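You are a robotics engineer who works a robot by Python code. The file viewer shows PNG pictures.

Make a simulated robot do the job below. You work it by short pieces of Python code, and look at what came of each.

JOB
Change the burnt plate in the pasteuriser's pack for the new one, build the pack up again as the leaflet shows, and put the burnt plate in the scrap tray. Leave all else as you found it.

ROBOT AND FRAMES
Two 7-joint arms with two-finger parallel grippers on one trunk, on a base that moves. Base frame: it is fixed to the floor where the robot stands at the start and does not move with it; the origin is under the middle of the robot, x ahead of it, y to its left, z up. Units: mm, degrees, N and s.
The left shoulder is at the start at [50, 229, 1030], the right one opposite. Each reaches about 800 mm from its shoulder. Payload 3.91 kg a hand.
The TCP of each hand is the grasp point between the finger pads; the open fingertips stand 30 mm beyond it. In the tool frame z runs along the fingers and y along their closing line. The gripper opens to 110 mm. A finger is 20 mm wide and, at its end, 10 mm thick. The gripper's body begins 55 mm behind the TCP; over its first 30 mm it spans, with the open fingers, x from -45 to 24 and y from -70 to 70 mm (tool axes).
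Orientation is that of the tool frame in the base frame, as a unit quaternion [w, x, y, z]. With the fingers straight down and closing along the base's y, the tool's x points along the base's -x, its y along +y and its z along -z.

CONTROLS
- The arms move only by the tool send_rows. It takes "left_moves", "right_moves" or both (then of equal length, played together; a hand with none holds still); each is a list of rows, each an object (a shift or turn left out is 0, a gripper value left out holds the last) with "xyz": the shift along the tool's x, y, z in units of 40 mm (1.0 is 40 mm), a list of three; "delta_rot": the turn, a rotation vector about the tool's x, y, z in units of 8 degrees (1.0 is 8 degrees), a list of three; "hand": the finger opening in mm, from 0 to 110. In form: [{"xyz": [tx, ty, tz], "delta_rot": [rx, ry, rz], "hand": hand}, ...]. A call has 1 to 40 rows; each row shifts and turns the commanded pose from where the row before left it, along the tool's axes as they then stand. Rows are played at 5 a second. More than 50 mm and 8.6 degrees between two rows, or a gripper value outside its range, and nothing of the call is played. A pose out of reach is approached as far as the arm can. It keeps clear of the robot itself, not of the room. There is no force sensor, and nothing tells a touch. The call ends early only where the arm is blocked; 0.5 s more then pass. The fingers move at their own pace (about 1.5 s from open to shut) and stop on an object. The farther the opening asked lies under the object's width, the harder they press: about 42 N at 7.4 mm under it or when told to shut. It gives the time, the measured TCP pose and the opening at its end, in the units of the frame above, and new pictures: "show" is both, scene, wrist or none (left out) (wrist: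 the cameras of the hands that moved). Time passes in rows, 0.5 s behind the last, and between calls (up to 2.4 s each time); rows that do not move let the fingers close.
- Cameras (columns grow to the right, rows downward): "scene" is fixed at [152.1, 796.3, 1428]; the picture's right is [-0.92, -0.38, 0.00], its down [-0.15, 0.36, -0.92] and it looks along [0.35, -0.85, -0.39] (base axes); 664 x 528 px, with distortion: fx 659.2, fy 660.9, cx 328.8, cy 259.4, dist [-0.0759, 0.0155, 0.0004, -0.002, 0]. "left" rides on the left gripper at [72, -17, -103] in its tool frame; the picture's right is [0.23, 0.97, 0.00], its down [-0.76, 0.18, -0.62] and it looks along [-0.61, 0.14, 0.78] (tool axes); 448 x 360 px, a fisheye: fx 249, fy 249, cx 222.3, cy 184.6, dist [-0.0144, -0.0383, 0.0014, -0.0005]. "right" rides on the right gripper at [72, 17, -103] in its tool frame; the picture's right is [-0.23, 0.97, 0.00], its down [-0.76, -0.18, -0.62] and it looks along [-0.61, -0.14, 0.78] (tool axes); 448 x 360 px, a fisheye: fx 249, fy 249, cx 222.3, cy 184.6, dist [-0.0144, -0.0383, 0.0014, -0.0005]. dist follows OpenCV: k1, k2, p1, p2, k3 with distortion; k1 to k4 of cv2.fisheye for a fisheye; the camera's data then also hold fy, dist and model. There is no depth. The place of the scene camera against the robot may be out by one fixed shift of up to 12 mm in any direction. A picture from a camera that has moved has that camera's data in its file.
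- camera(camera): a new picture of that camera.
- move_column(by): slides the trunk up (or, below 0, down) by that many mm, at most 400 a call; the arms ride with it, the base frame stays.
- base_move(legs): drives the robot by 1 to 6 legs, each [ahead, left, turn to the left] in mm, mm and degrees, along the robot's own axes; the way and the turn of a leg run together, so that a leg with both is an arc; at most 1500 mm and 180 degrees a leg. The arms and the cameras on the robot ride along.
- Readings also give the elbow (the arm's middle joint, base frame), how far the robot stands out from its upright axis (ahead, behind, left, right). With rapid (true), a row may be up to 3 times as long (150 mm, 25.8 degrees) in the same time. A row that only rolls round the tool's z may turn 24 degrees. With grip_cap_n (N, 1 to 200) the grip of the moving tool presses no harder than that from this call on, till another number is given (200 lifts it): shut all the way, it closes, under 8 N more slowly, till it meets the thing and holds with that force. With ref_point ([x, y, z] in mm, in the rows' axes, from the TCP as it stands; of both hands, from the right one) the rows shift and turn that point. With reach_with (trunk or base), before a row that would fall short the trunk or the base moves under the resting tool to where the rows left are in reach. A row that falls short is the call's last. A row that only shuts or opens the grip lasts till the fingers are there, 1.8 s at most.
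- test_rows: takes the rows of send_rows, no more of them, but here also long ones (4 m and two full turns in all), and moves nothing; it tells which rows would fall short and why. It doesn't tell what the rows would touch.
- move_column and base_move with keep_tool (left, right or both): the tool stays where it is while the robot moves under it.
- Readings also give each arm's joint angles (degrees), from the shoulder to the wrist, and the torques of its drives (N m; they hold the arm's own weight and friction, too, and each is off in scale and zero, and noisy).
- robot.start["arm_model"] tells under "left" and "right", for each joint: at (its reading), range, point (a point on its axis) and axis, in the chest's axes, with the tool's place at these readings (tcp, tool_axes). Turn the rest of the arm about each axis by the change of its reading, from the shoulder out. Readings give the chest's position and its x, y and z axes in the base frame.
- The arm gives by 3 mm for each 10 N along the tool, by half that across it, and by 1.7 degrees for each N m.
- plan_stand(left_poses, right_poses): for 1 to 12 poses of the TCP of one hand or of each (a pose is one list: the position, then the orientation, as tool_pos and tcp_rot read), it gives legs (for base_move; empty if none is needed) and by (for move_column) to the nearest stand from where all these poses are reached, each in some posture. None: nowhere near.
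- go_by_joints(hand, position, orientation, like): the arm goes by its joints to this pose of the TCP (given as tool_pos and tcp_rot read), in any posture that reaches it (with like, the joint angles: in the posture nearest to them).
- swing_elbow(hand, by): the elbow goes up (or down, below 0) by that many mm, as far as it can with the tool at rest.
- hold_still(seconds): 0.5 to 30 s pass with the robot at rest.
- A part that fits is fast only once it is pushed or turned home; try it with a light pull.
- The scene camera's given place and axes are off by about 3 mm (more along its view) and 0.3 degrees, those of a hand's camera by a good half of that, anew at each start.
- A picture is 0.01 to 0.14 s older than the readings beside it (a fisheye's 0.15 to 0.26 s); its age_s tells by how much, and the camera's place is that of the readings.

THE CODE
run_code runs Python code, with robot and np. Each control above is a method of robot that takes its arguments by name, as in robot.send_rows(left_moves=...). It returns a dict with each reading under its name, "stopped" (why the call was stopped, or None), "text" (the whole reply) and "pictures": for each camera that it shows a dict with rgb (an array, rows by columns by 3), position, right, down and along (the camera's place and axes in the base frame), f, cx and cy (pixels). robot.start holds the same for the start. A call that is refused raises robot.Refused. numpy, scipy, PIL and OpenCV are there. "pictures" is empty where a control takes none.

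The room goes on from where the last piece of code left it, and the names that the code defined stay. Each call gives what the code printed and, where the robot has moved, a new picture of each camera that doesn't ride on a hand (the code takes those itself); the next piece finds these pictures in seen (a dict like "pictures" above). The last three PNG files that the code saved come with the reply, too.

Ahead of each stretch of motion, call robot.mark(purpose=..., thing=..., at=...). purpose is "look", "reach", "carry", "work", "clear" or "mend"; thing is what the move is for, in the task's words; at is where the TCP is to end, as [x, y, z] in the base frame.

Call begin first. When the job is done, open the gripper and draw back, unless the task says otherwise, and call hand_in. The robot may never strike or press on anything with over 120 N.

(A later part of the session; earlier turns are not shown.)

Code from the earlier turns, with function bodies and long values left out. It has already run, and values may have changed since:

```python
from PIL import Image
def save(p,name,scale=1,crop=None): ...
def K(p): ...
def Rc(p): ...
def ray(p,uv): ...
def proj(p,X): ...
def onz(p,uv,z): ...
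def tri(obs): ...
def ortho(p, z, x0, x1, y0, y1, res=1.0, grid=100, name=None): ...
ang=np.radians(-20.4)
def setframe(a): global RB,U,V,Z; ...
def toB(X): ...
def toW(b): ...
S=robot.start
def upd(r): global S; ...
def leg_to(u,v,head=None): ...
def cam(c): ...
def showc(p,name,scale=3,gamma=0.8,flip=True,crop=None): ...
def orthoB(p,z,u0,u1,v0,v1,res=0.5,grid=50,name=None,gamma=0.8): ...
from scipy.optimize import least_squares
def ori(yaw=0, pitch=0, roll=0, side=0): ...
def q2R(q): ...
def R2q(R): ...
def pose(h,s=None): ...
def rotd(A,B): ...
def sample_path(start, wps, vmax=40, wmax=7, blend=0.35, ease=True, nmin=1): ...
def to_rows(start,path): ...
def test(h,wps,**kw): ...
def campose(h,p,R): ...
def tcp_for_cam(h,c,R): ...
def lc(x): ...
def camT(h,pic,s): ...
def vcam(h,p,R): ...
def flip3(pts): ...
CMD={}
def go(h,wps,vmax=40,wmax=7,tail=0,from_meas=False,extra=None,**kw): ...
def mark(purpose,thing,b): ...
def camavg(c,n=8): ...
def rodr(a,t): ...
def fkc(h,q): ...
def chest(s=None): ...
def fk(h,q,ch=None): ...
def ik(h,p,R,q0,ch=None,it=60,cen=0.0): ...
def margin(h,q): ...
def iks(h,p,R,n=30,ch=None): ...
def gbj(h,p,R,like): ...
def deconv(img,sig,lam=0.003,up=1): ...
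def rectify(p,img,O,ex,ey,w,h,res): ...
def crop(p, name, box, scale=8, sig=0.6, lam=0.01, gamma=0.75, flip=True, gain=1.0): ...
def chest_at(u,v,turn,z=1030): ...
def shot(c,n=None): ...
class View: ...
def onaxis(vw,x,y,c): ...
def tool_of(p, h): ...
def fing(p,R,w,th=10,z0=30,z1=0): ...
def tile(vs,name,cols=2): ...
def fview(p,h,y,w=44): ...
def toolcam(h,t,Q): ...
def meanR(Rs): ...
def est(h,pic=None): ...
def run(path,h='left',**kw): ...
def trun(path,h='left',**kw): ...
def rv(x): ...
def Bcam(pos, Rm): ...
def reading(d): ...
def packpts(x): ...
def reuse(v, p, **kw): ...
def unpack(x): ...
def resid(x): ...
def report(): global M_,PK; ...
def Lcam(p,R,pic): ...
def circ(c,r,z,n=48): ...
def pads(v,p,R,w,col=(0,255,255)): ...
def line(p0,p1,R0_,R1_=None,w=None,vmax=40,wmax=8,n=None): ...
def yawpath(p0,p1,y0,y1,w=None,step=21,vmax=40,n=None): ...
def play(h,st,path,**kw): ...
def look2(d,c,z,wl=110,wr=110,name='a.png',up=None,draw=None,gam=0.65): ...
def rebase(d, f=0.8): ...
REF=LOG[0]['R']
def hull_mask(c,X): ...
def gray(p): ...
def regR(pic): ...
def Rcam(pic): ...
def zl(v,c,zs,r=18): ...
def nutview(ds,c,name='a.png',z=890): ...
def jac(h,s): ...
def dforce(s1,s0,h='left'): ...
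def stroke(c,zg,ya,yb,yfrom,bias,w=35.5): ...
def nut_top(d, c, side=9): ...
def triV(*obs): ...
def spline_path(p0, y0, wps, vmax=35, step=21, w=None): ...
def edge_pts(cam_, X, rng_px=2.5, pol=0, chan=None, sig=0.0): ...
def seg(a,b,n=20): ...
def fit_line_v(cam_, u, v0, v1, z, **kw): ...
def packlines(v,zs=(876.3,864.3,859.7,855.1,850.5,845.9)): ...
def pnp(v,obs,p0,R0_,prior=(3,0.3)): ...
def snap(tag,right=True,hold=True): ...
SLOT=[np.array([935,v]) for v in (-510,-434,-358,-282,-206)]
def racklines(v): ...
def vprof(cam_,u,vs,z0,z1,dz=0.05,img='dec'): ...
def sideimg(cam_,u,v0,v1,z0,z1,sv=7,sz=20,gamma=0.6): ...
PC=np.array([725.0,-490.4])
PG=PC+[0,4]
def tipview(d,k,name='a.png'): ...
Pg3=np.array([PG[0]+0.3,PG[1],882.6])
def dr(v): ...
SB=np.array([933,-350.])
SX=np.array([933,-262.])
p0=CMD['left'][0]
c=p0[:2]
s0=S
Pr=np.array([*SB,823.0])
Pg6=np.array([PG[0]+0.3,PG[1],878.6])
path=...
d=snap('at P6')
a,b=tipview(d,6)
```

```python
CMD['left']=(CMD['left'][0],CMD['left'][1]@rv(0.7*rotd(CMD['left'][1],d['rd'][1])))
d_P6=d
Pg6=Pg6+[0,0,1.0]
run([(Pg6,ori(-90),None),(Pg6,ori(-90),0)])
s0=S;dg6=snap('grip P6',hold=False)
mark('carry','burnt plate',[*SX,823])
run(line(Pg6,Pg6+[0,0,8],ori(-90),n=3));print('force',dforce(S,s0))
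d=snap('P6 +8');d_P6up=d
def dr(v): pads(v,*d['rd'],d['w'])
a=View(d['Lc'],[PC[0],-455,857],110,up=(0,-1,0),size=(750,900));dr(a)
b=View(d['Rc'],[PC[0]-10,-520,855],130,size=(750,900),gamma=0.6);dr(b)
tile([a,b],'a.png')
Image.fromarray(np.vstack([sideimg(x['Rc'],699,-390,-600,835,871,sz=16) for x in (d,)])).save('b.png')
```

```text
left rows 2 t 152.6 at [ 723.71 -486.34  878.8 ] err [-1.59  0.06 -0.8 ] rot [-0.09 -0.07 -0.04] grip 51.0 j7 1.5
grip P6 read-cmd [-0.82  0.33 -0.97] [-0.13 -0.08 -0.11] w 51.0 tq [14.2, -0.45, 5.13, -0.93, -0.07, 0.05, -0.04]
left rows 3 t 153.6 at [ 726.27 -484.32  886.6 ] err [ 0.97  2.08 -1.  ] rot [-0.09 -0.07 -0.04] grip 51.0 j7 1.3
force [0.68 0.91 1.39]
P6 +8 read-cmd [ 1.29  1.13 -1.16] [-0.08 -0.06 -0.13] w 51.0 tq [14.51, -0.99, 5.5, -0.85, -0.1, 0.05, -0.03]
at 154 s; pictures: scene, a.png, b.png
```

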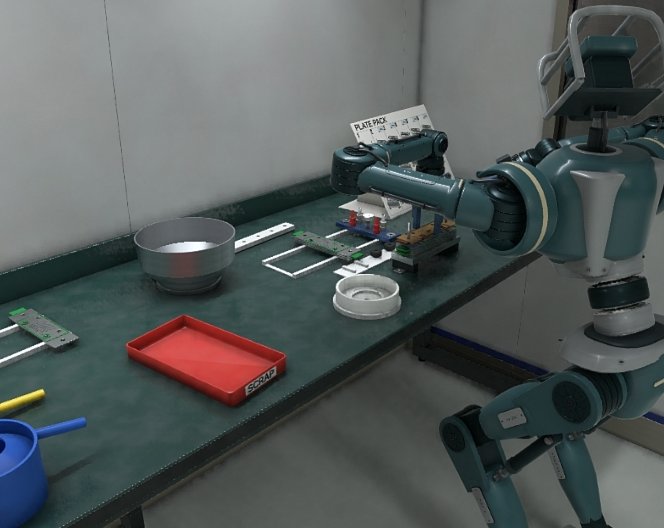

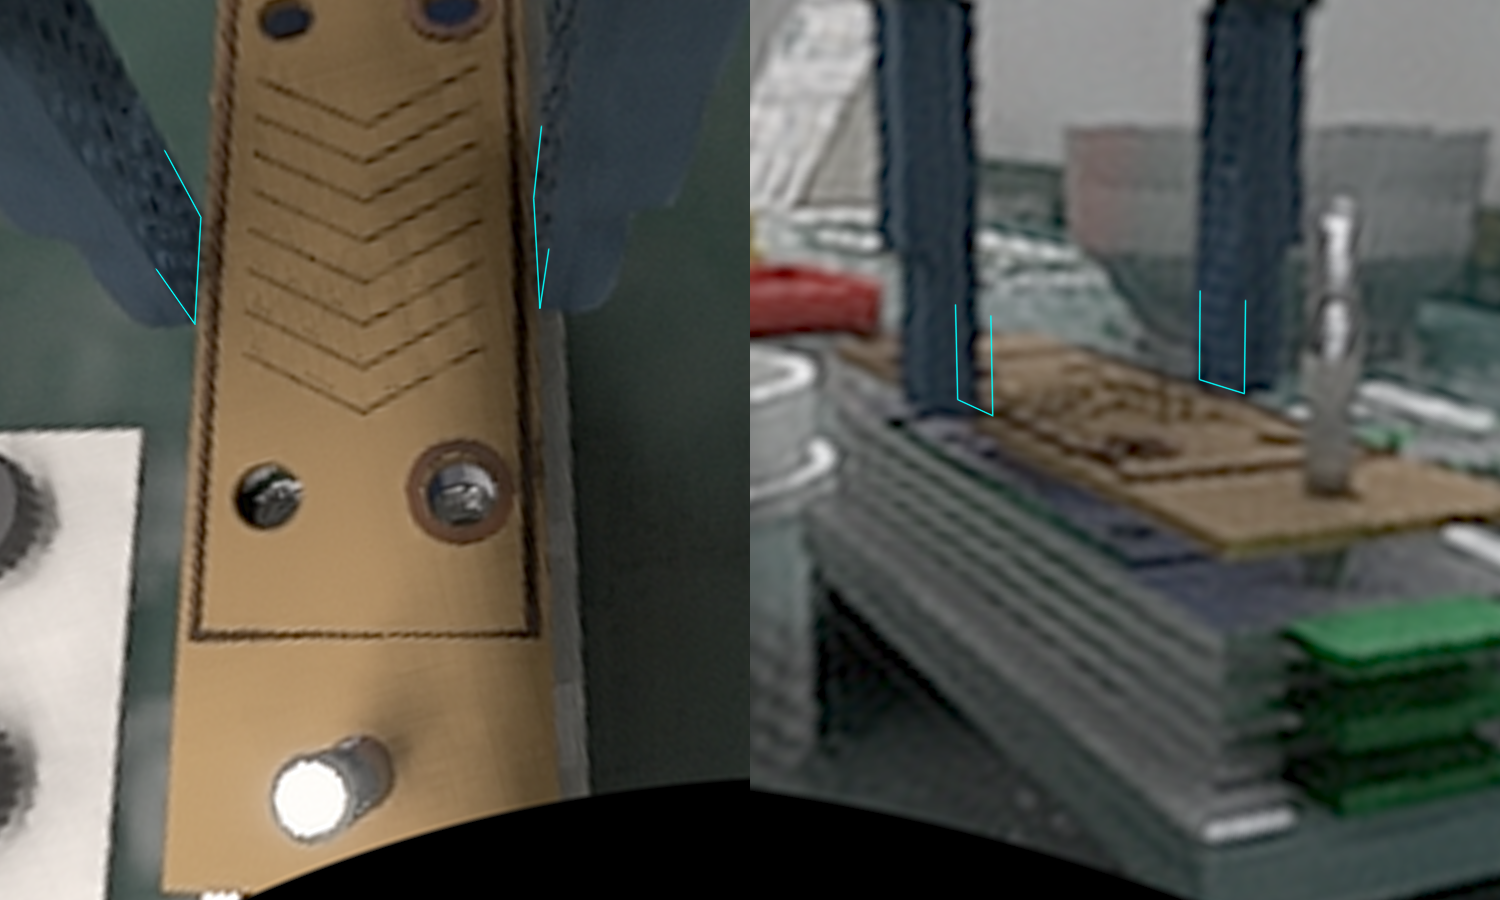

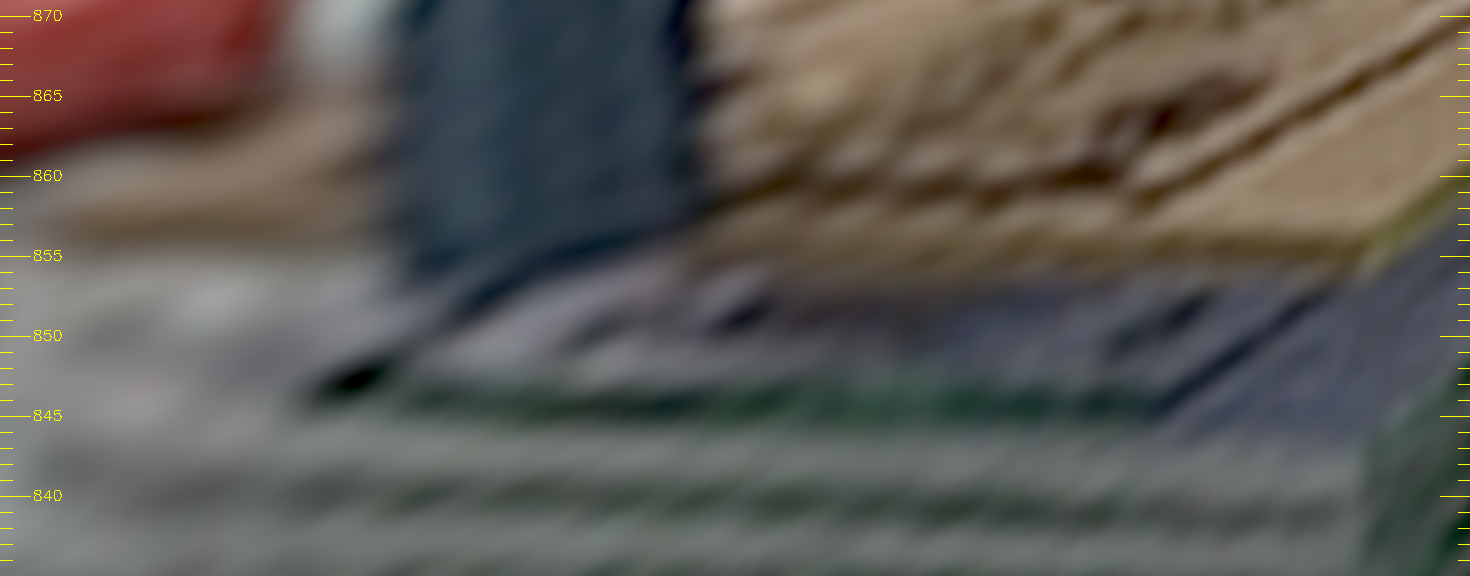

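```python
mark('mend','burnt plate, regrip deeper',Pg6-[0,0,1.7])
Pg6b=Pg6-[0,0,1.7]
run(line(CMD['left'][0],Pg6-[0,0,0.3],ori(-90),n=3)+[(Pg6-[0,0,0.3],ori(-90),58),(Pg6b,ori(-90),None),(Pg6b,ori(-90),None),(Pg6b,ori(-90),0)])
s0=S;dg6=snap('grip P6 b',hold=False)
mark('carry','burnt plate',[*SX,823])
run(line(Pg6b,Pg6b+[0,0,8],ori(-90),n=3));print('force',dforce(S,s0))
d=snap('P6 +8 b');d_P6up=d
def dr(v): pads(v,*d['rd'],d['w'])
a=View(d['Lc'],[PC[0],-455,857],110,up=(0,-1,0),size=(750,900));dr(a)
b=View(d['Rc'],[PC[0]-10,-520,855],130,size=(750,900),gamma=0.6);dr(b)
tile([a,b],'a.png')
Image.fromarray(np.vstack([sideimg(x['Rc'],699,-390,-600,835,871,sz=16) for x in (d,)])).save('b.png')
```

```text
left rows 7 t 156.4 at [ 724.75 -485.1   875.8 ] err [-0.55  1.3  -2.1 ] rot [-0.09 -0.07 -0.04] grip 51.0 j7 1.5
grip P6 b read-cmd [ 0.45  0.98 -2.1 ] [-0.13 -0.13 -0.07] w 51.0 tq [14.19, -0.22, 4.76, -0.91, -0.05, 0.03, -0.03]
left rows 3 t 157.3 at [ 725.07 -486.26  884.7 ] err [-0.23  0.14 -1.2 ] rot [-0.09 -0.07 -0.04] grip 51.0 j7 1.5
force [0.45 0.04 1.8 ]
P6 +8 b read-cmd [ 0.3   0.   -2.03] [-0.09 -0.12 -0.13] w 51.0 tq [14.62, 0.22, 5.2, -1.08, -0.09, 0.05, -0.02]
at 158 s; pictures: scene, a.png, b.png
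```

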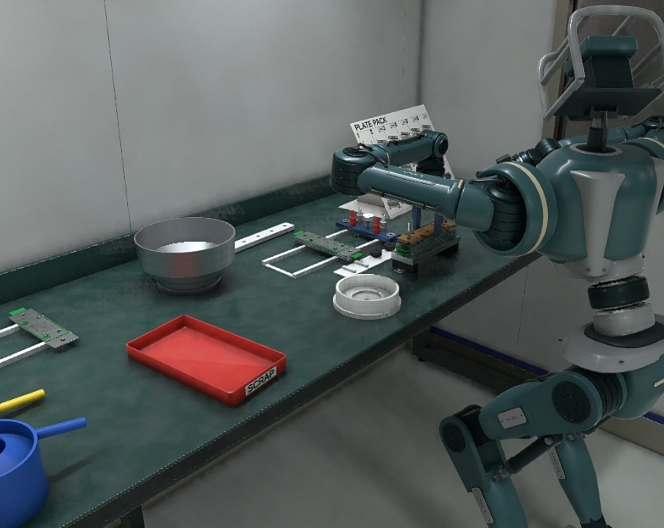

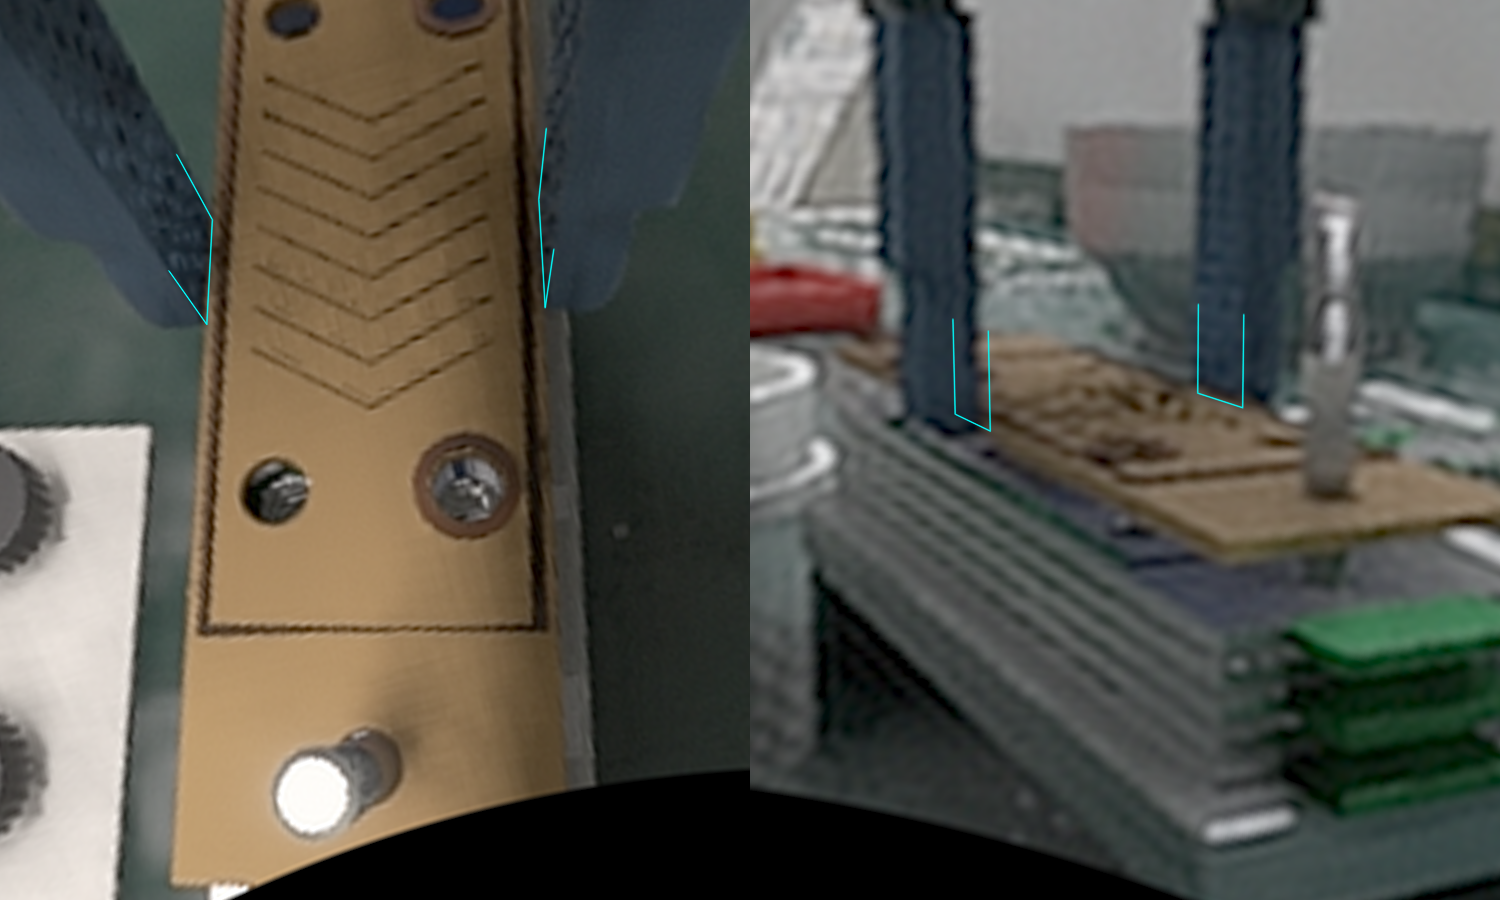

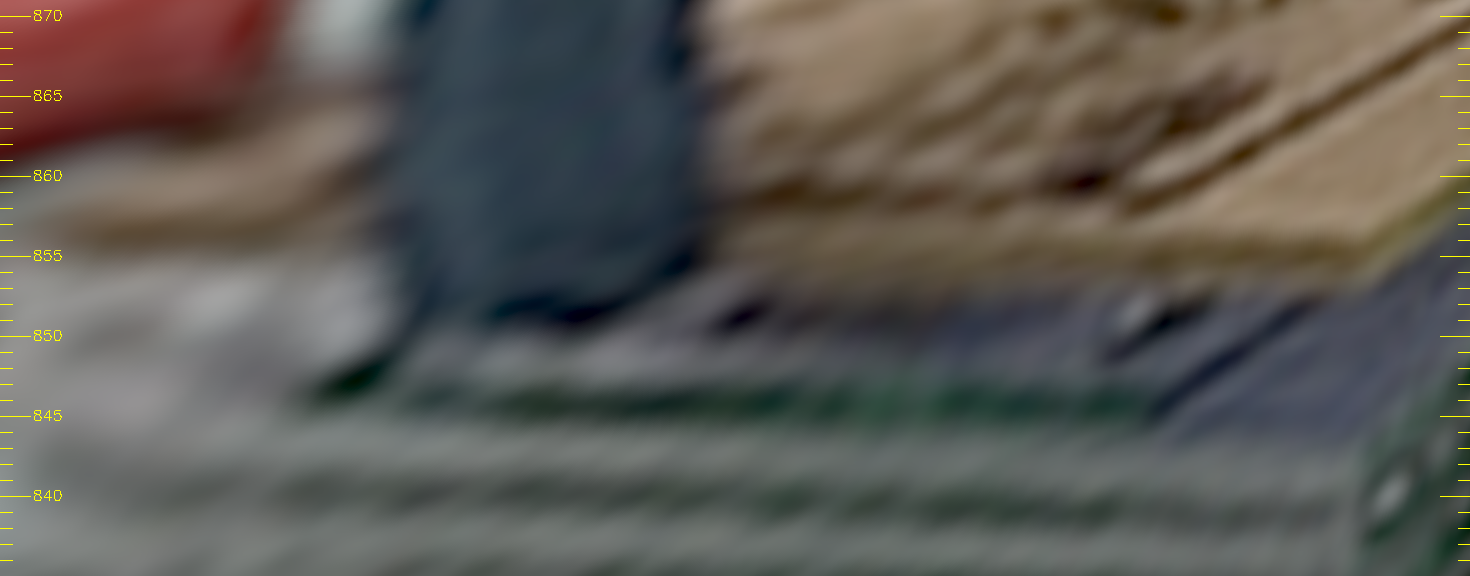

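```python
p0=CMD['left'][0];c=p0[:2]
path=spline_path(p0,-90,[([*c,938],-90,14),([*c,950],-90,20),([760,-455,955],-78,32),([*SX,915],-8,38),([*SX,875],0,30),([*SX,834],0,22)],step=8)
print(len(path),trun(path))
run(path);s0=S
Pr=np.array([*SX,823.0])
run(line(CMD['left'][0],Pr,ori(0),n=3));print('force',dforce(S,s0))
d=snap('burnt on rack');d_xset=d
a=View(d['Lc'],[900,SX[1],800],200,up=(1,0,0),size=(750,750));racklines(a)
b=View(d['Rc'],[725,-490,850],200,size=(750,750))
tile([a,b],'a.png')
S3=shot('scene',10)
orthoB(S3,795,500,1300,-100,700,0.7,50,'o.png');
```

```text
19 every row is in reach
left rows 19 t 162.0 at [ 933.34 -262.21  832.5 ] err [ 0.34 -0.21 -1.5 ] rot [-0.36 -0.05  0.11] grip 51.0 j7 34.4
left rows 3 t 162.8 at [ 932.7  -263.09  822.8 ] err [-0.3  -1.09 -0.2 ] rot [-0.25 -0.07  0.11] grip 51.0 j7 34.2
force [-1.79  1.13 -2.88]
burnt on rack read-cmd [-0.33 -0.69 -0.12] [-0.22 -0.12  0.13] w 51.0 tq [14.89, -0.65, 4.17, -0.47, 0.04, 0.04, 0.0]
at 163 s; pictures: scene, a.png, o.png
```

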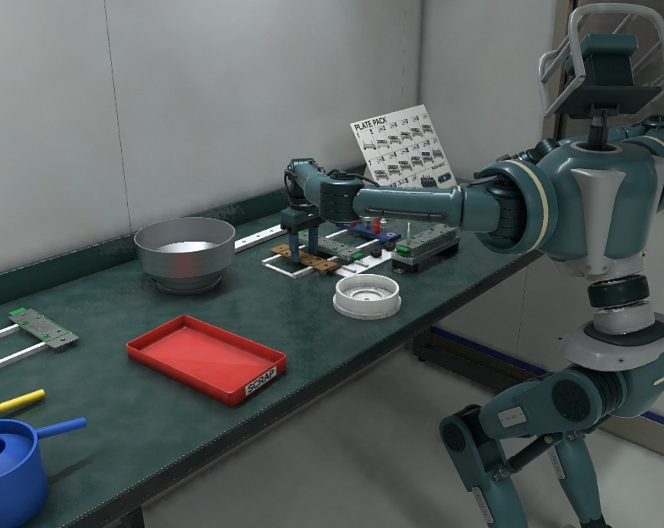

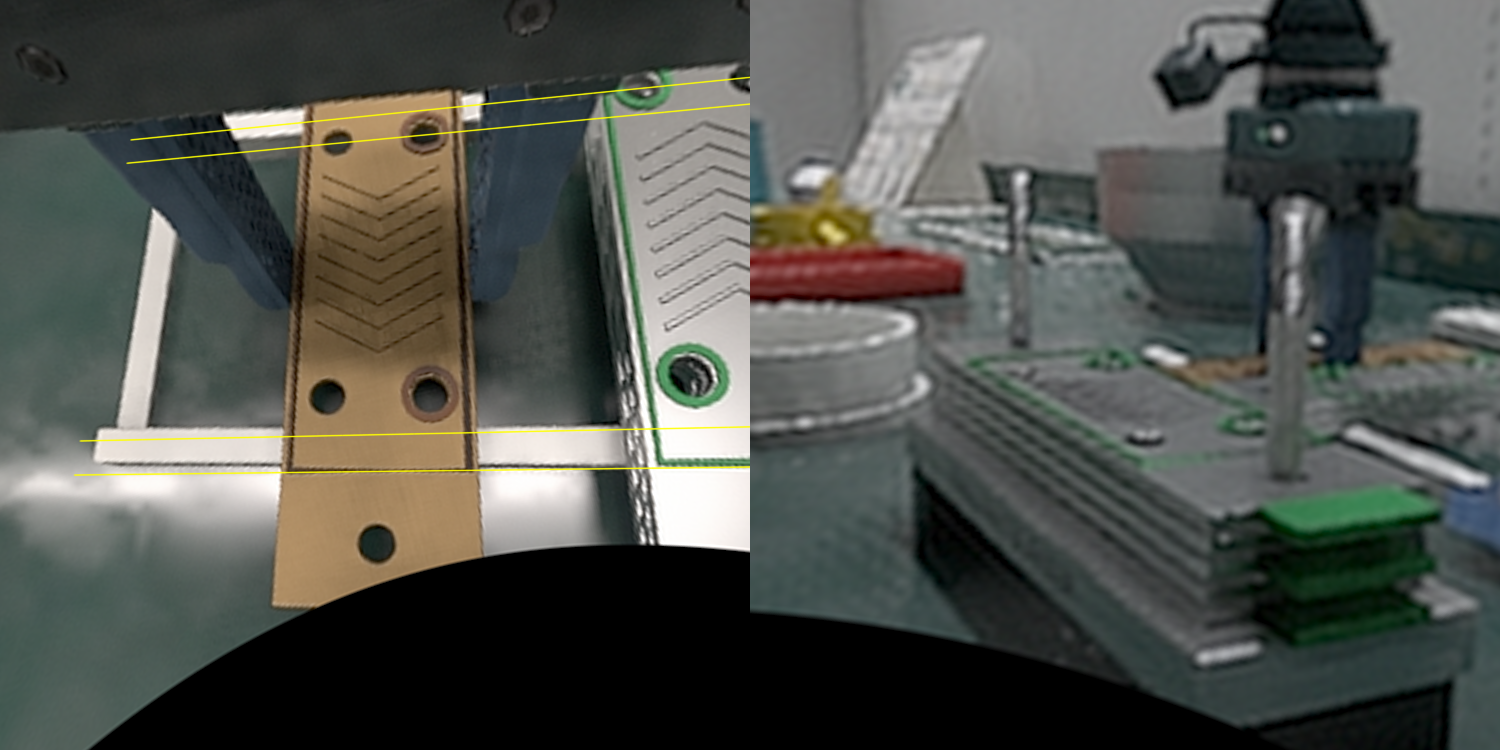

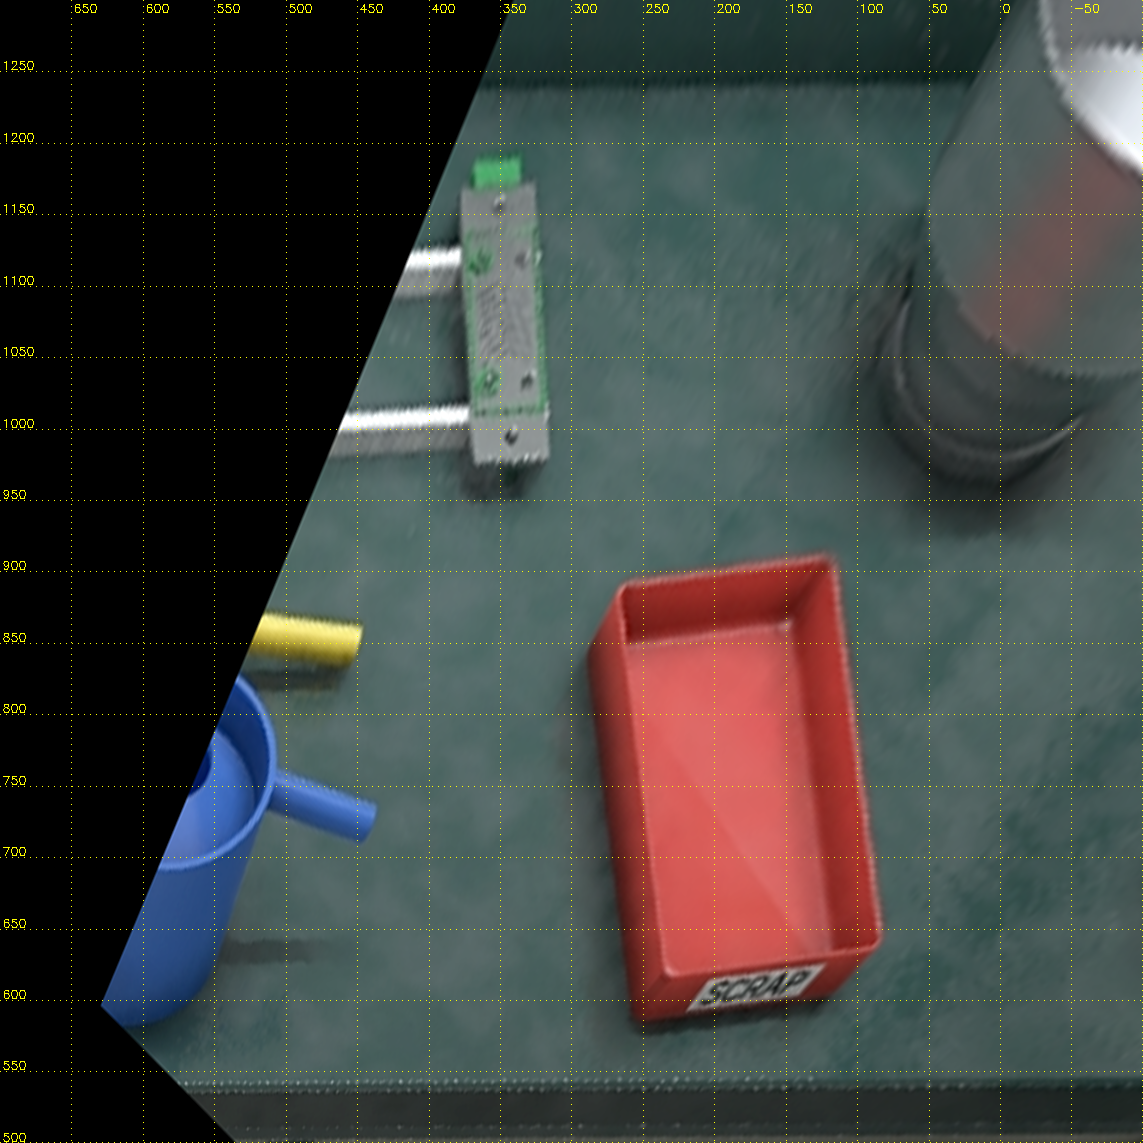

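```python
vS=View(S3,[880,-330,790],520,size=(1500,900)).save('a.png')
vK=View(S3,[450,-450,450],900,size=(900,1000),gamma=0.6).save('b.png')
print(S['robot x, y, heading'],S['stands out'],S['chest position'])
```

```text
[120.0, -581.5, -35.4] [580.0, 295.0, 533.0, 564.0] [121.2, -580.1, 1030.3]
at 163 s; pictures: a.png, b.png
```

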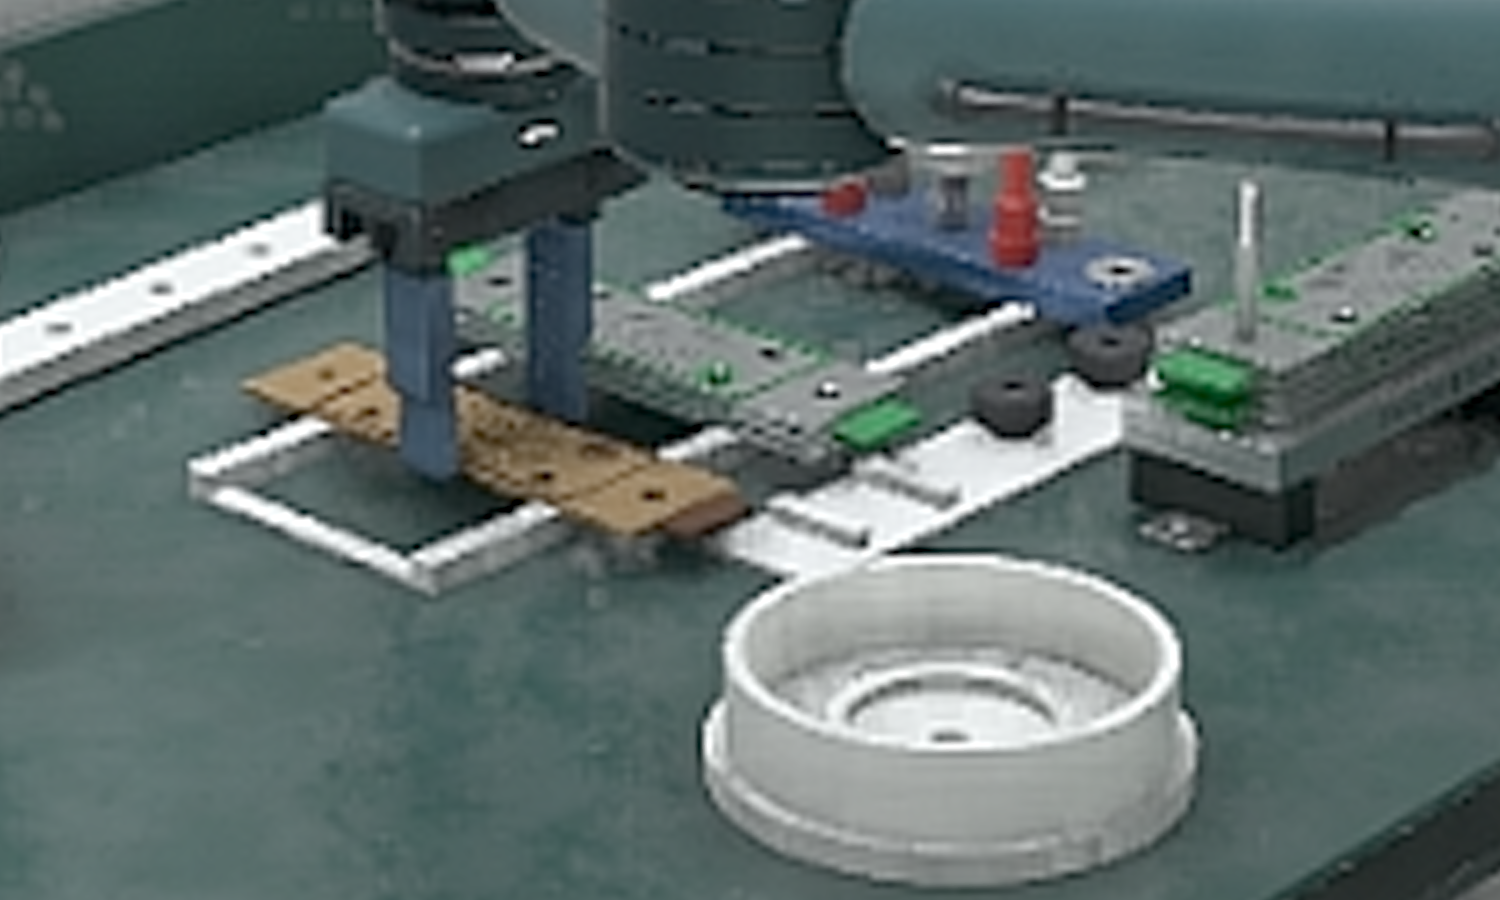

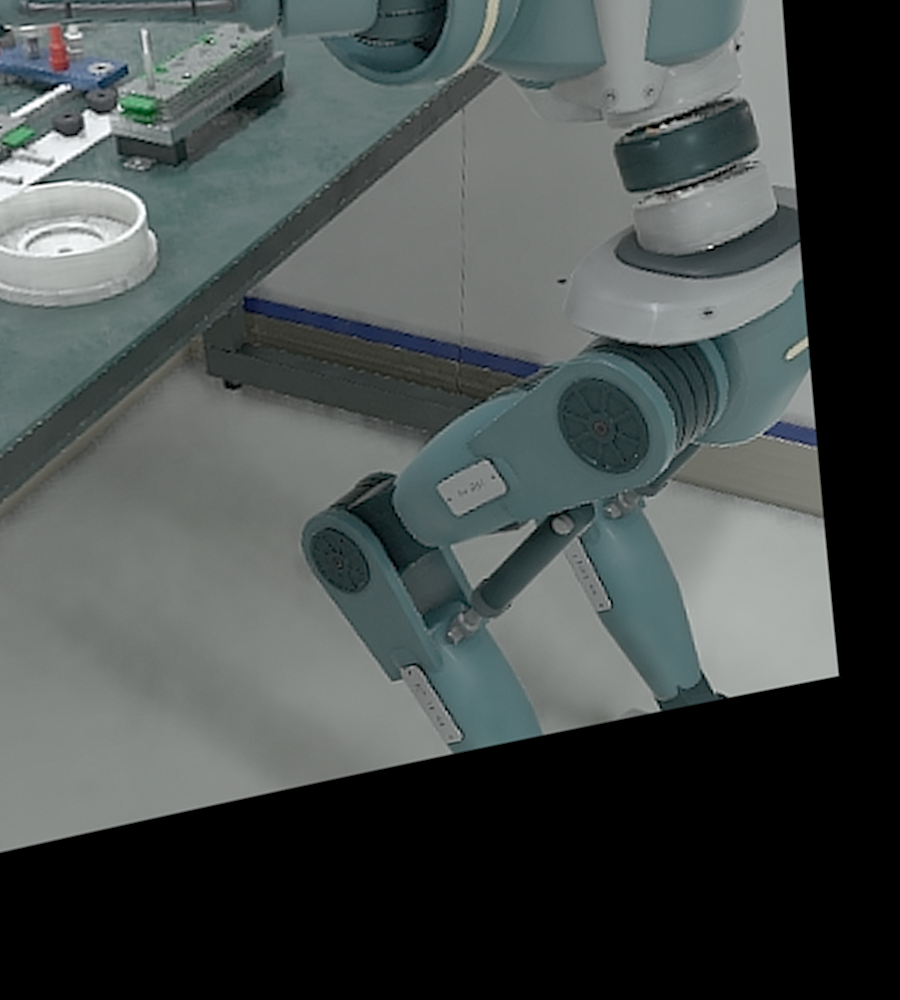

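```python
kn=[((725.2,-410.3,900.5),(1249,183)),((857,-262.6,796),(654,495)),((1017,-262.6,796),(327,373)),((855,-511,805),(1118,271))]
def SC(x):
    c=dict(S3);c['position']=S3['position']+x[:3];M=rv(x[3:])@Rc(S3);c.update(right=M[:,0],down=M[:,1],along=M[:,2]);return c
f=least_squares(lambda x:np.r_[np.concatenate([proj(SC(x),toW(X))-vS.uv(*q) for X,q in kn])/0.4,x[:3]/7,x[3:]/0.3],np.zeros(6));print(f.x,f.fun)
SCAM=SC(f.x)
def scene_fix(u,v,z0,z): return toB(onz(SCAM,proj(S3,toW([u,v,z0])),z))
h1,h2=scene_fix(1157,350,795,796),scene_fix(995,342.5,795,796);print(h1,h2,np.linalg.norm(h1-h2))
NEWC=(h1+h2)/2;NEWYAW=np.degrees(np.arctan2((h1-h2)[1],(h1-h2)[0]));print(NEWC,NEWYAW)
print('tray',[scene_fix(u,v,795,815) for u,v in ((893,265),(912,118),(640,85),(617,235))])
bx,by,bh=S['robot x, y, heading'];fw=np.array([np.cos(np.radians(bh)),np.sin(np.radians(bh)),0]);lf=np.array([-fw[1],fw[0],0]);B0=np.array([bx,by,0])
for q in ((302,540),(340,563),(602,427),(568,305)):
    dd=ray(SCAM,vK.uv(*q))
    for lat in (130,190):
        t=(lat-(SCAM['position']-B0)@lf)/(dd@lf);X=SCAM['position']+t*dd;print(q,lat,(X-B0)@fw,X[2])
qL=np.array(S['left_joint angles'])
for st_ in ((335,90,-38),(340,110,-35),(345,60,-35)):
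    ch=chest_at(*st_)
    for z in (822,990):
        q,e=ik('left',np.array([NEWC[0]+4,NEWC[1],z]),ori(-180+NEWYAW),np.r_[qL[:6],-140],ch,cen=0.3,it=80);print(st_,z,q,round(e,1),fk('left',q,ch)[2][[1,3]])
```

```text
[-4.15  2.38  3.96  0.19  0.2   0.02] [ 0.41 -1.24  0.29 -0.1  -0.54  0.2  -0.16  1.24 -0.59  0.34  0.57  0.64
  0.67  0.05]
[1142.13  354.93  796.  ] [982.32 346.92 796.  ] 160.0176237372469
[1062.22  350.92  796.  ] 2.8669981376750178
tray [array([850.8 , 285.35, 815.  ]), array([868.61, 143.72, 815.  ]), array([607.35, 110.54, 815.  ]), array([585.51, 255.3 , 815.  ])]
(302, 540) 130 278.2118024245101 340.59257930716217
(302, 540) 190 215.61747785634714 405.34829414271235
(340, 563) 130 222.52044426571197 337.2427784244162
(340, 563) 190 163.23053483945156 402.1972517949573
(602, 427) 130 -97.97977987134045 644.0391682942632
(602, 427) 190 -138.25299032247807 690.7900519215584
(568, 305) 130 -56.12246255028462 747.246746799051
(568, 305) 190 -98.87925317845314 787.8738673067999
(335, 90, -38) 822 [  79.43   75.6   -78.6    53.73   87.21  -89.39 -161.25] 0.0 [[ 515.39  239.67 1030.  ]
 [ 772.24  413.84 1016.21]]
(335, 90, -38) 990 [ 116.27   68.43  -97.4    43.36   83.88 -108.62 -165.83] 0.0 [[ 515.39  239.67 1030.  ]
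 [ 782.87  387.28 1086.24]]
(340, 110, -35) 822 [  82.15   70.13  -81.42   54.68   87.14  -89.44 -157.77] 0.0 [[ 512.31  268.91 1030.  ]
 [ 776.6   431.55 1015.97]]
(340, 110, -35) 990 [ 113.99   63.38  -97.51   44.52   87.35 -107.39 -162.1 ] 0.0 [[ 512.31  268.91 1030.  ]
 [ 784.28  405.95 1091.23]]
(345, 60, -35) 822 [  80.31   74.1   -79.38   52.47   87.12  -89.41 -164.  ] 0.0 [[ 517.31  218.91 1030.  ]
 [ 769.56  399.67 1016.1 ]]
(345, 60, -35) 990 [ 115.68   66.84  -97.51   41.79   84.37 -108.18 -168.75] 0.0 [[ 517.31  218.91 1030.  ]
 [ 780.72  372.9  1088.31]]
at 163 s; pictures: none, as the robot has not moved
```

```python
for q in ((122,520),(144,520)):
    dd=toB(ray(SCAM,q));C=toB(SCAM['position']);print([C+dd*(v-C[1])/dd[1] for v in (160,180,200)])
ch=chest_at(280,235,-70)
for z in (822,990):
    q,e=ik('left',np.array([NEWC[0]+4,NEWC[1],z]),ori(-180+NEWYAW),[80,100,-80,55,87,-89,-160],ch,cen=0.3,it=80);print(z,q,round(e,1),fk('left',q,ch)[2][[1,3]])
R_OBS=tool_of(REF,'right');print(R_OBS[0])
mark('clear','burnt plate',[900,-240,985])
run([(Pr,ori(0),64)])
d_xrel=snap('burnt released',right=False,hold=False)
pathL=spline_path(Pr,0,[([*SX,845],0,20),([*SX,890],0),([925,-235,985],-20)],step=8,vmax=40)
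n=len(pathL)
stR=pose('right')+(0,);pathR=line(stR[0],stR[0]+[0,0,70],stR[1],n=n)
rowsL=to_rows(CMD['left'],pathL);rowsR=to_rows(stR,pathR)
print(robot.test_rows(left_moves=rowsL,right_moves=rowsR)['text'])
r=upd(robot.send_rows(left_moves=rowsL,right_moves=rowsR));CMD['left']=pathL[-1][:2]
print(pose('left')[0],pose('right')[0],r['stands out'],r['right_joint angles'])
```

```text
[array([1267.09,  160.  ,    5.36]), array([1223.14,  180.  ,   49.93]), array([1179.19,  200.  ,   94.5 ])]
[array([1132.86,  160.  ,   98.09]), array([1093.11,  180.  ,  139.76]), array([1053.35,  200.  ,  181.43])]
822 [  73.73  105.36  -86.92   54.49  100.89  -82.28 -158.63] 0.0 [[ 512.29  266.34 1030.  ]
 [ 777.61  426.84 1048.59]]
990 [  31.96  110.57  -36.63   44.29  104.33 -100.32 -163.23] 0.0 [[ 512.29  266.34 1030.  ]
 [ 775.93  402.86 1121.43]]
[ 704.22 -708.15  928.77]
left rows 1 t 163.9 at [ 932.14 -262.44  820.1 ] err [-0.86 -0.44 -2.9 ] rot [-0.25 -0.07  0.11] grip 64.0 j7 34.3
burnt released read-cmd [-0.68  0.03 -2.69] [-0.24 -0.06  0.08] w 64.0 tq [16.63, -0.44, 5.05, -0.29, -0.07, 0.05, -0.01]
every row is in reach
[ 925.51 -235.14  983.6 ] [ 702.86 -708.54  998.3 ] [563.0, 295.0, 533.0, 563.0] [117.6, 64.0, -108.2, 130.4, -91.1, 26.9, -157.4]
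at 166 s; pictures: scene
```

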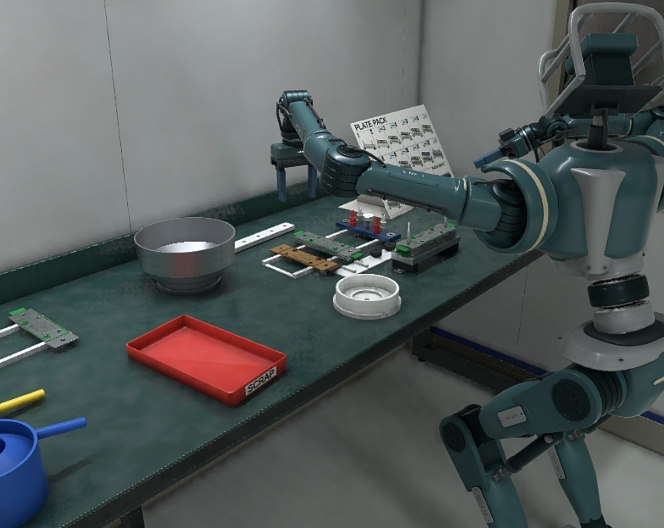

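```python
lg=leg_to(280,235,np.degrees(ang)-70);print(lg)
mark('reach','new plate',[NEWC[0]+4,NEWC[1],822])
r=upd(robot.base_move(legs=[lg]));print(r['text']);CMD.clear()
print(toB([*S['robot x, y, heading'][:2],0]),pose('left')[0],rotd(ori(-75),pose('left')[1]))
```

```text
[-545.3487062522046, 541.0340239892469, -55.00000000000001]
time: 170.8
left_tool_pos: [757.7, -394.4, 984.2]
left_tcp_rot: [0.003, 0.737, 0.675, -0.001]
left_grip_width: 64.0
left_joint angles: [110.4, 55.4, -95.5, 70.0, 96.9, -104.3, 10.3]
left_joint torques: [15.5, -3.92, 4.94, -0.68, 0.01, 0.1, -0.03]
left_elbow: [813.4, -112.4, 1093.9]
right_tool_pos: [242.9, -302.8, 999.9]
right_tcp_rot: [0.498, 0.291, 0.808, -0.122]
right_grip_width: 0.0
right_joint angles: [117.6, 63.9, -108.1, 130.3, -90.9, 27.0, -157.5]
right_joint torques: [8.92, -2.6, 5.8, -1.46, -0.04, -0.84, 0.03]
right_elbow: [-156.9, -61.4, 1095.8]
trunk travel left (down, up): [-251.0, 252.0]
robot x, y, heading: [341.2, 122.7, -90.6]
stands out: [563.0, 295.0, 533.0, 563.0]
chest position: [344.3, 126.0, 1031.2]
chest axes: [[-0.0057, -1.0, 0.0002], [1.0, -0.0057, -0.0003], [0.0003, 0.0002, 1.0]]
cut short: leg 1
[277.03 233.94   0.  ] [ 847.66 -105.55  984.2 ] [-0.18 -0.32 -0.37]
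at 171 s; pictures: scene
```

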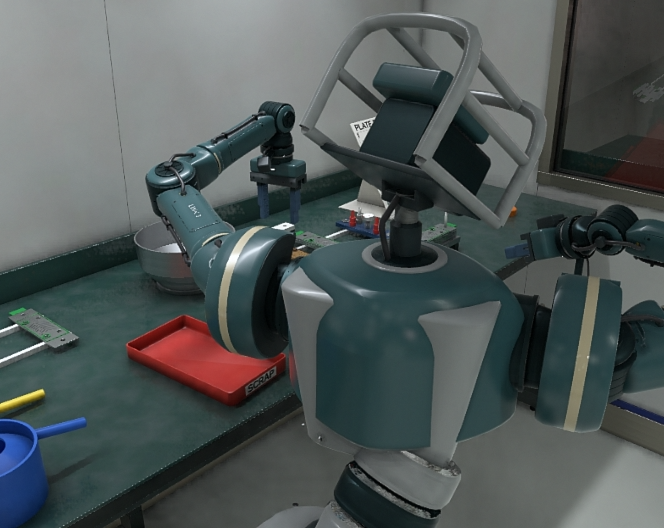

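```python
print({k:v for k,v in r.items() if k not in ('pictures','text')})
Lq=shot('left');Rq=shot('right',4)
showc(Lq,'l.png');showc(Rq,'r.png',gamma=0.6)
```

```text
{'stopped': None, 'time': 170.8, 'left_tool_pos': [757.7, -394.4, 984.2], 'left_tcp_rot': [0.003, 0.737, 0.675, -0.001], 'left_grip_width': 64.0, 'left_joint angles': [110.4, 55.4, -95.5, 70.0, 96.9, -104.3, 10.3], 'left_joint torques': [15.5, -3.92, 4.94, -0.68, 0.01, 0.1, -0.03], 'left_elbow': [813.4, -112.4, 1093.9], 'right_tool_pos': [242.9, -302.8, 999.9], 'right_tcp_rot': [0.498, 0.291, 0.808, -0.122], 'right_grip_width': 0.0, 'right_joint angles': [117.6, 63.9, -108.1, 130.3, -90.9, 27.0, -157.5], 'right_joint torques': [8.92, -2.6, 5.8, -1.46, -0.04, -0.84, 0.03], 'right_elbow': [-156.9, -61.4, 1095.8], 'trunk travel left (down, up)': [-251.0, 252.0], 'robot x, y, heading': [341.2, 122.7, -90.6], 'stands out': [563.0, 295.0, 533.0, 563.0], 'chest position': [344.3, 126.0, 1031.2], 'chest axes': [[-0.0057, -1.0, 0.0002], [1.0, -0.0057, -0.0003], [0.0003, 0.0002, 1.0]], 'cut short': 'leg 1'}
at 171 s; pictures: l.png, r.png
```

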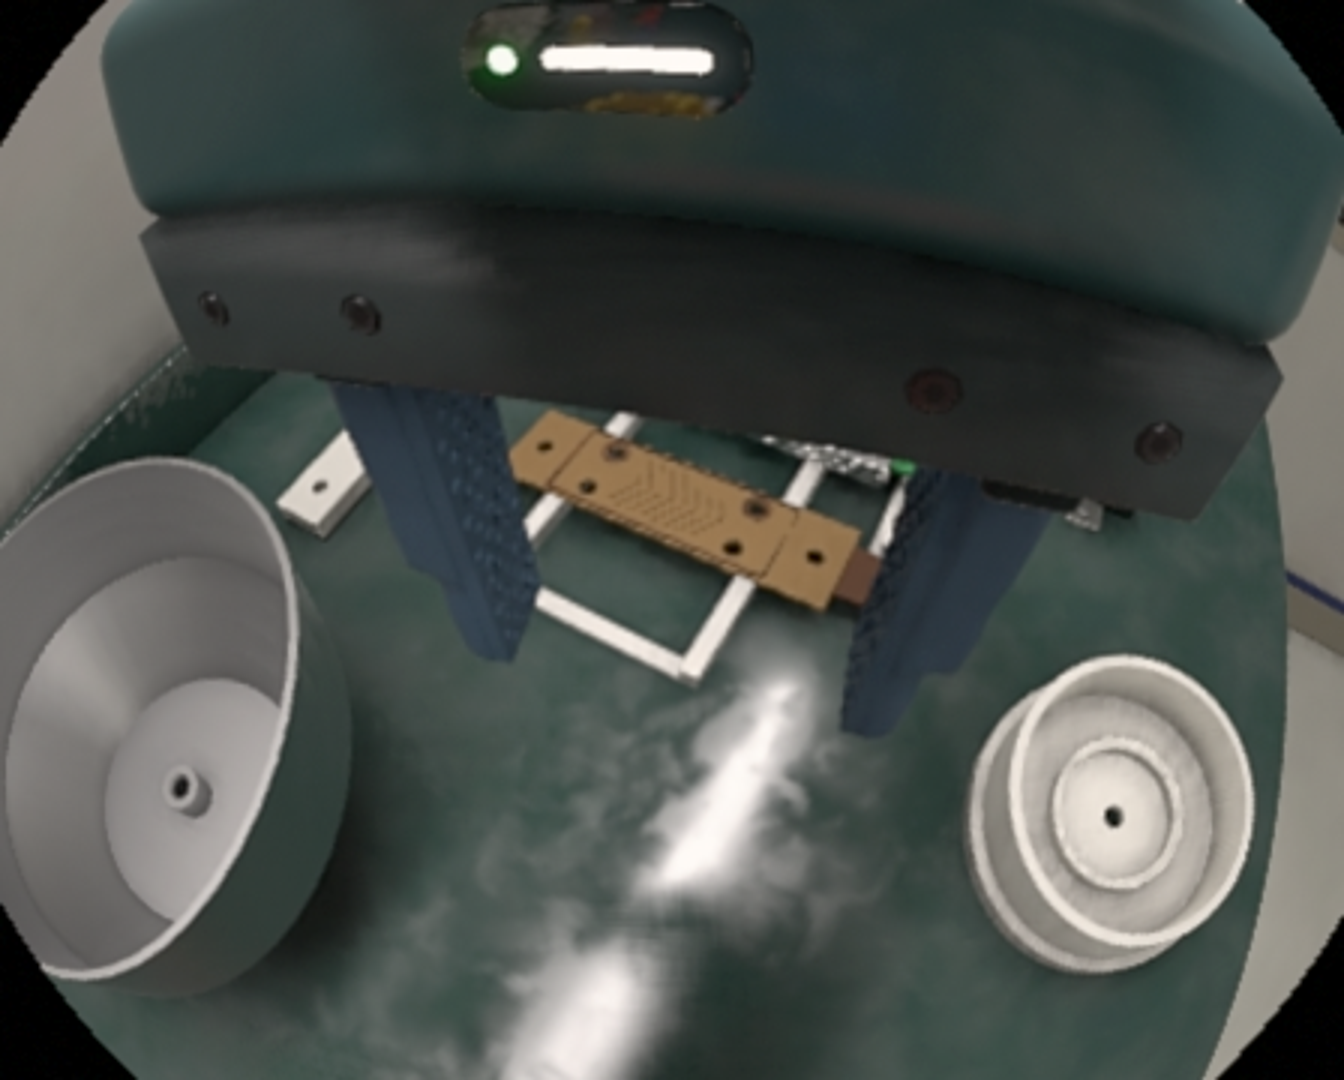

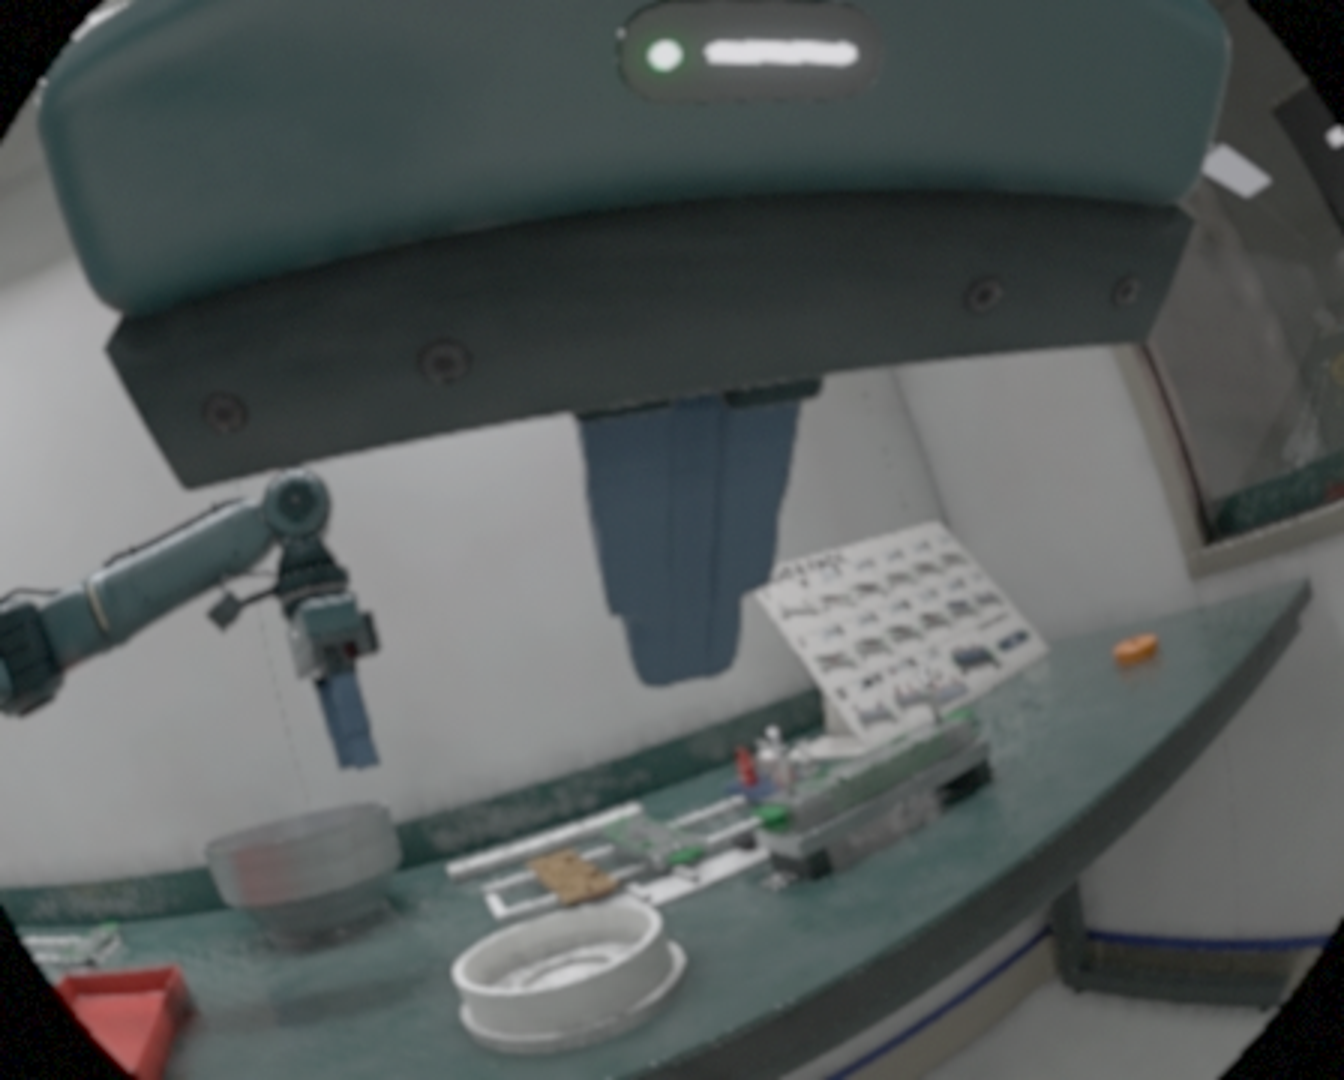

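```python
CMD['left']=(est('left',Lq)[0],est('left',Lq)[1])
yN=-180+NEWYAW
path=spline_path(CMD['left'][0],-75,[([985,230,985],-150),([NEWC[0]+4,NEWC[1],935],yN),([NEWC[0]+4,NEWC[1],865],yN,30)],step=8,vmax=42)
print(len(path),trun(path))
```

```text
17 left hand would fall short: row 8, 9, 10, 11, 12, 13, 14 (row 8: joint 1, 3, 6 at its end (1 is at the shoulder); short by 39.0 mm and 8.0 degrees; another posture of the arm reaches the last pose; with reach_with the robot looks for a place from which the rows are in reach)
at 171 s; pictures: scene
```

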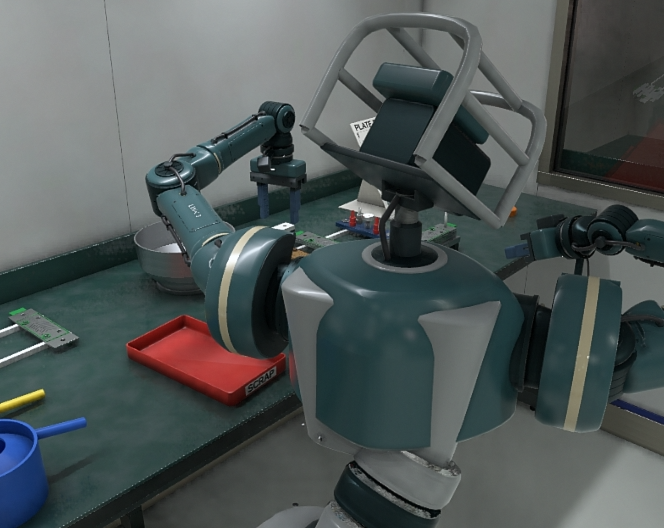

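```python
for zz,uu in ((900,820),(880,810),(920,830)):
    path=spline_path(CMD['left'][0],-75,[([uu,10,zz],-105),([uu+50,170,zz],-140),([NEWC[0]-10,NEWC[1]-10,min(zz,880)],yN),([NEWC[0]+4,NEWC[1],865],yN,30)],step=8,vmax=42)
    print(zz,len(path),trun(path))
```

```text
900 17 every row is in reach
880 17 every row is in reach
920 16 every row is in reach
at 171 s; pictures: scene
```

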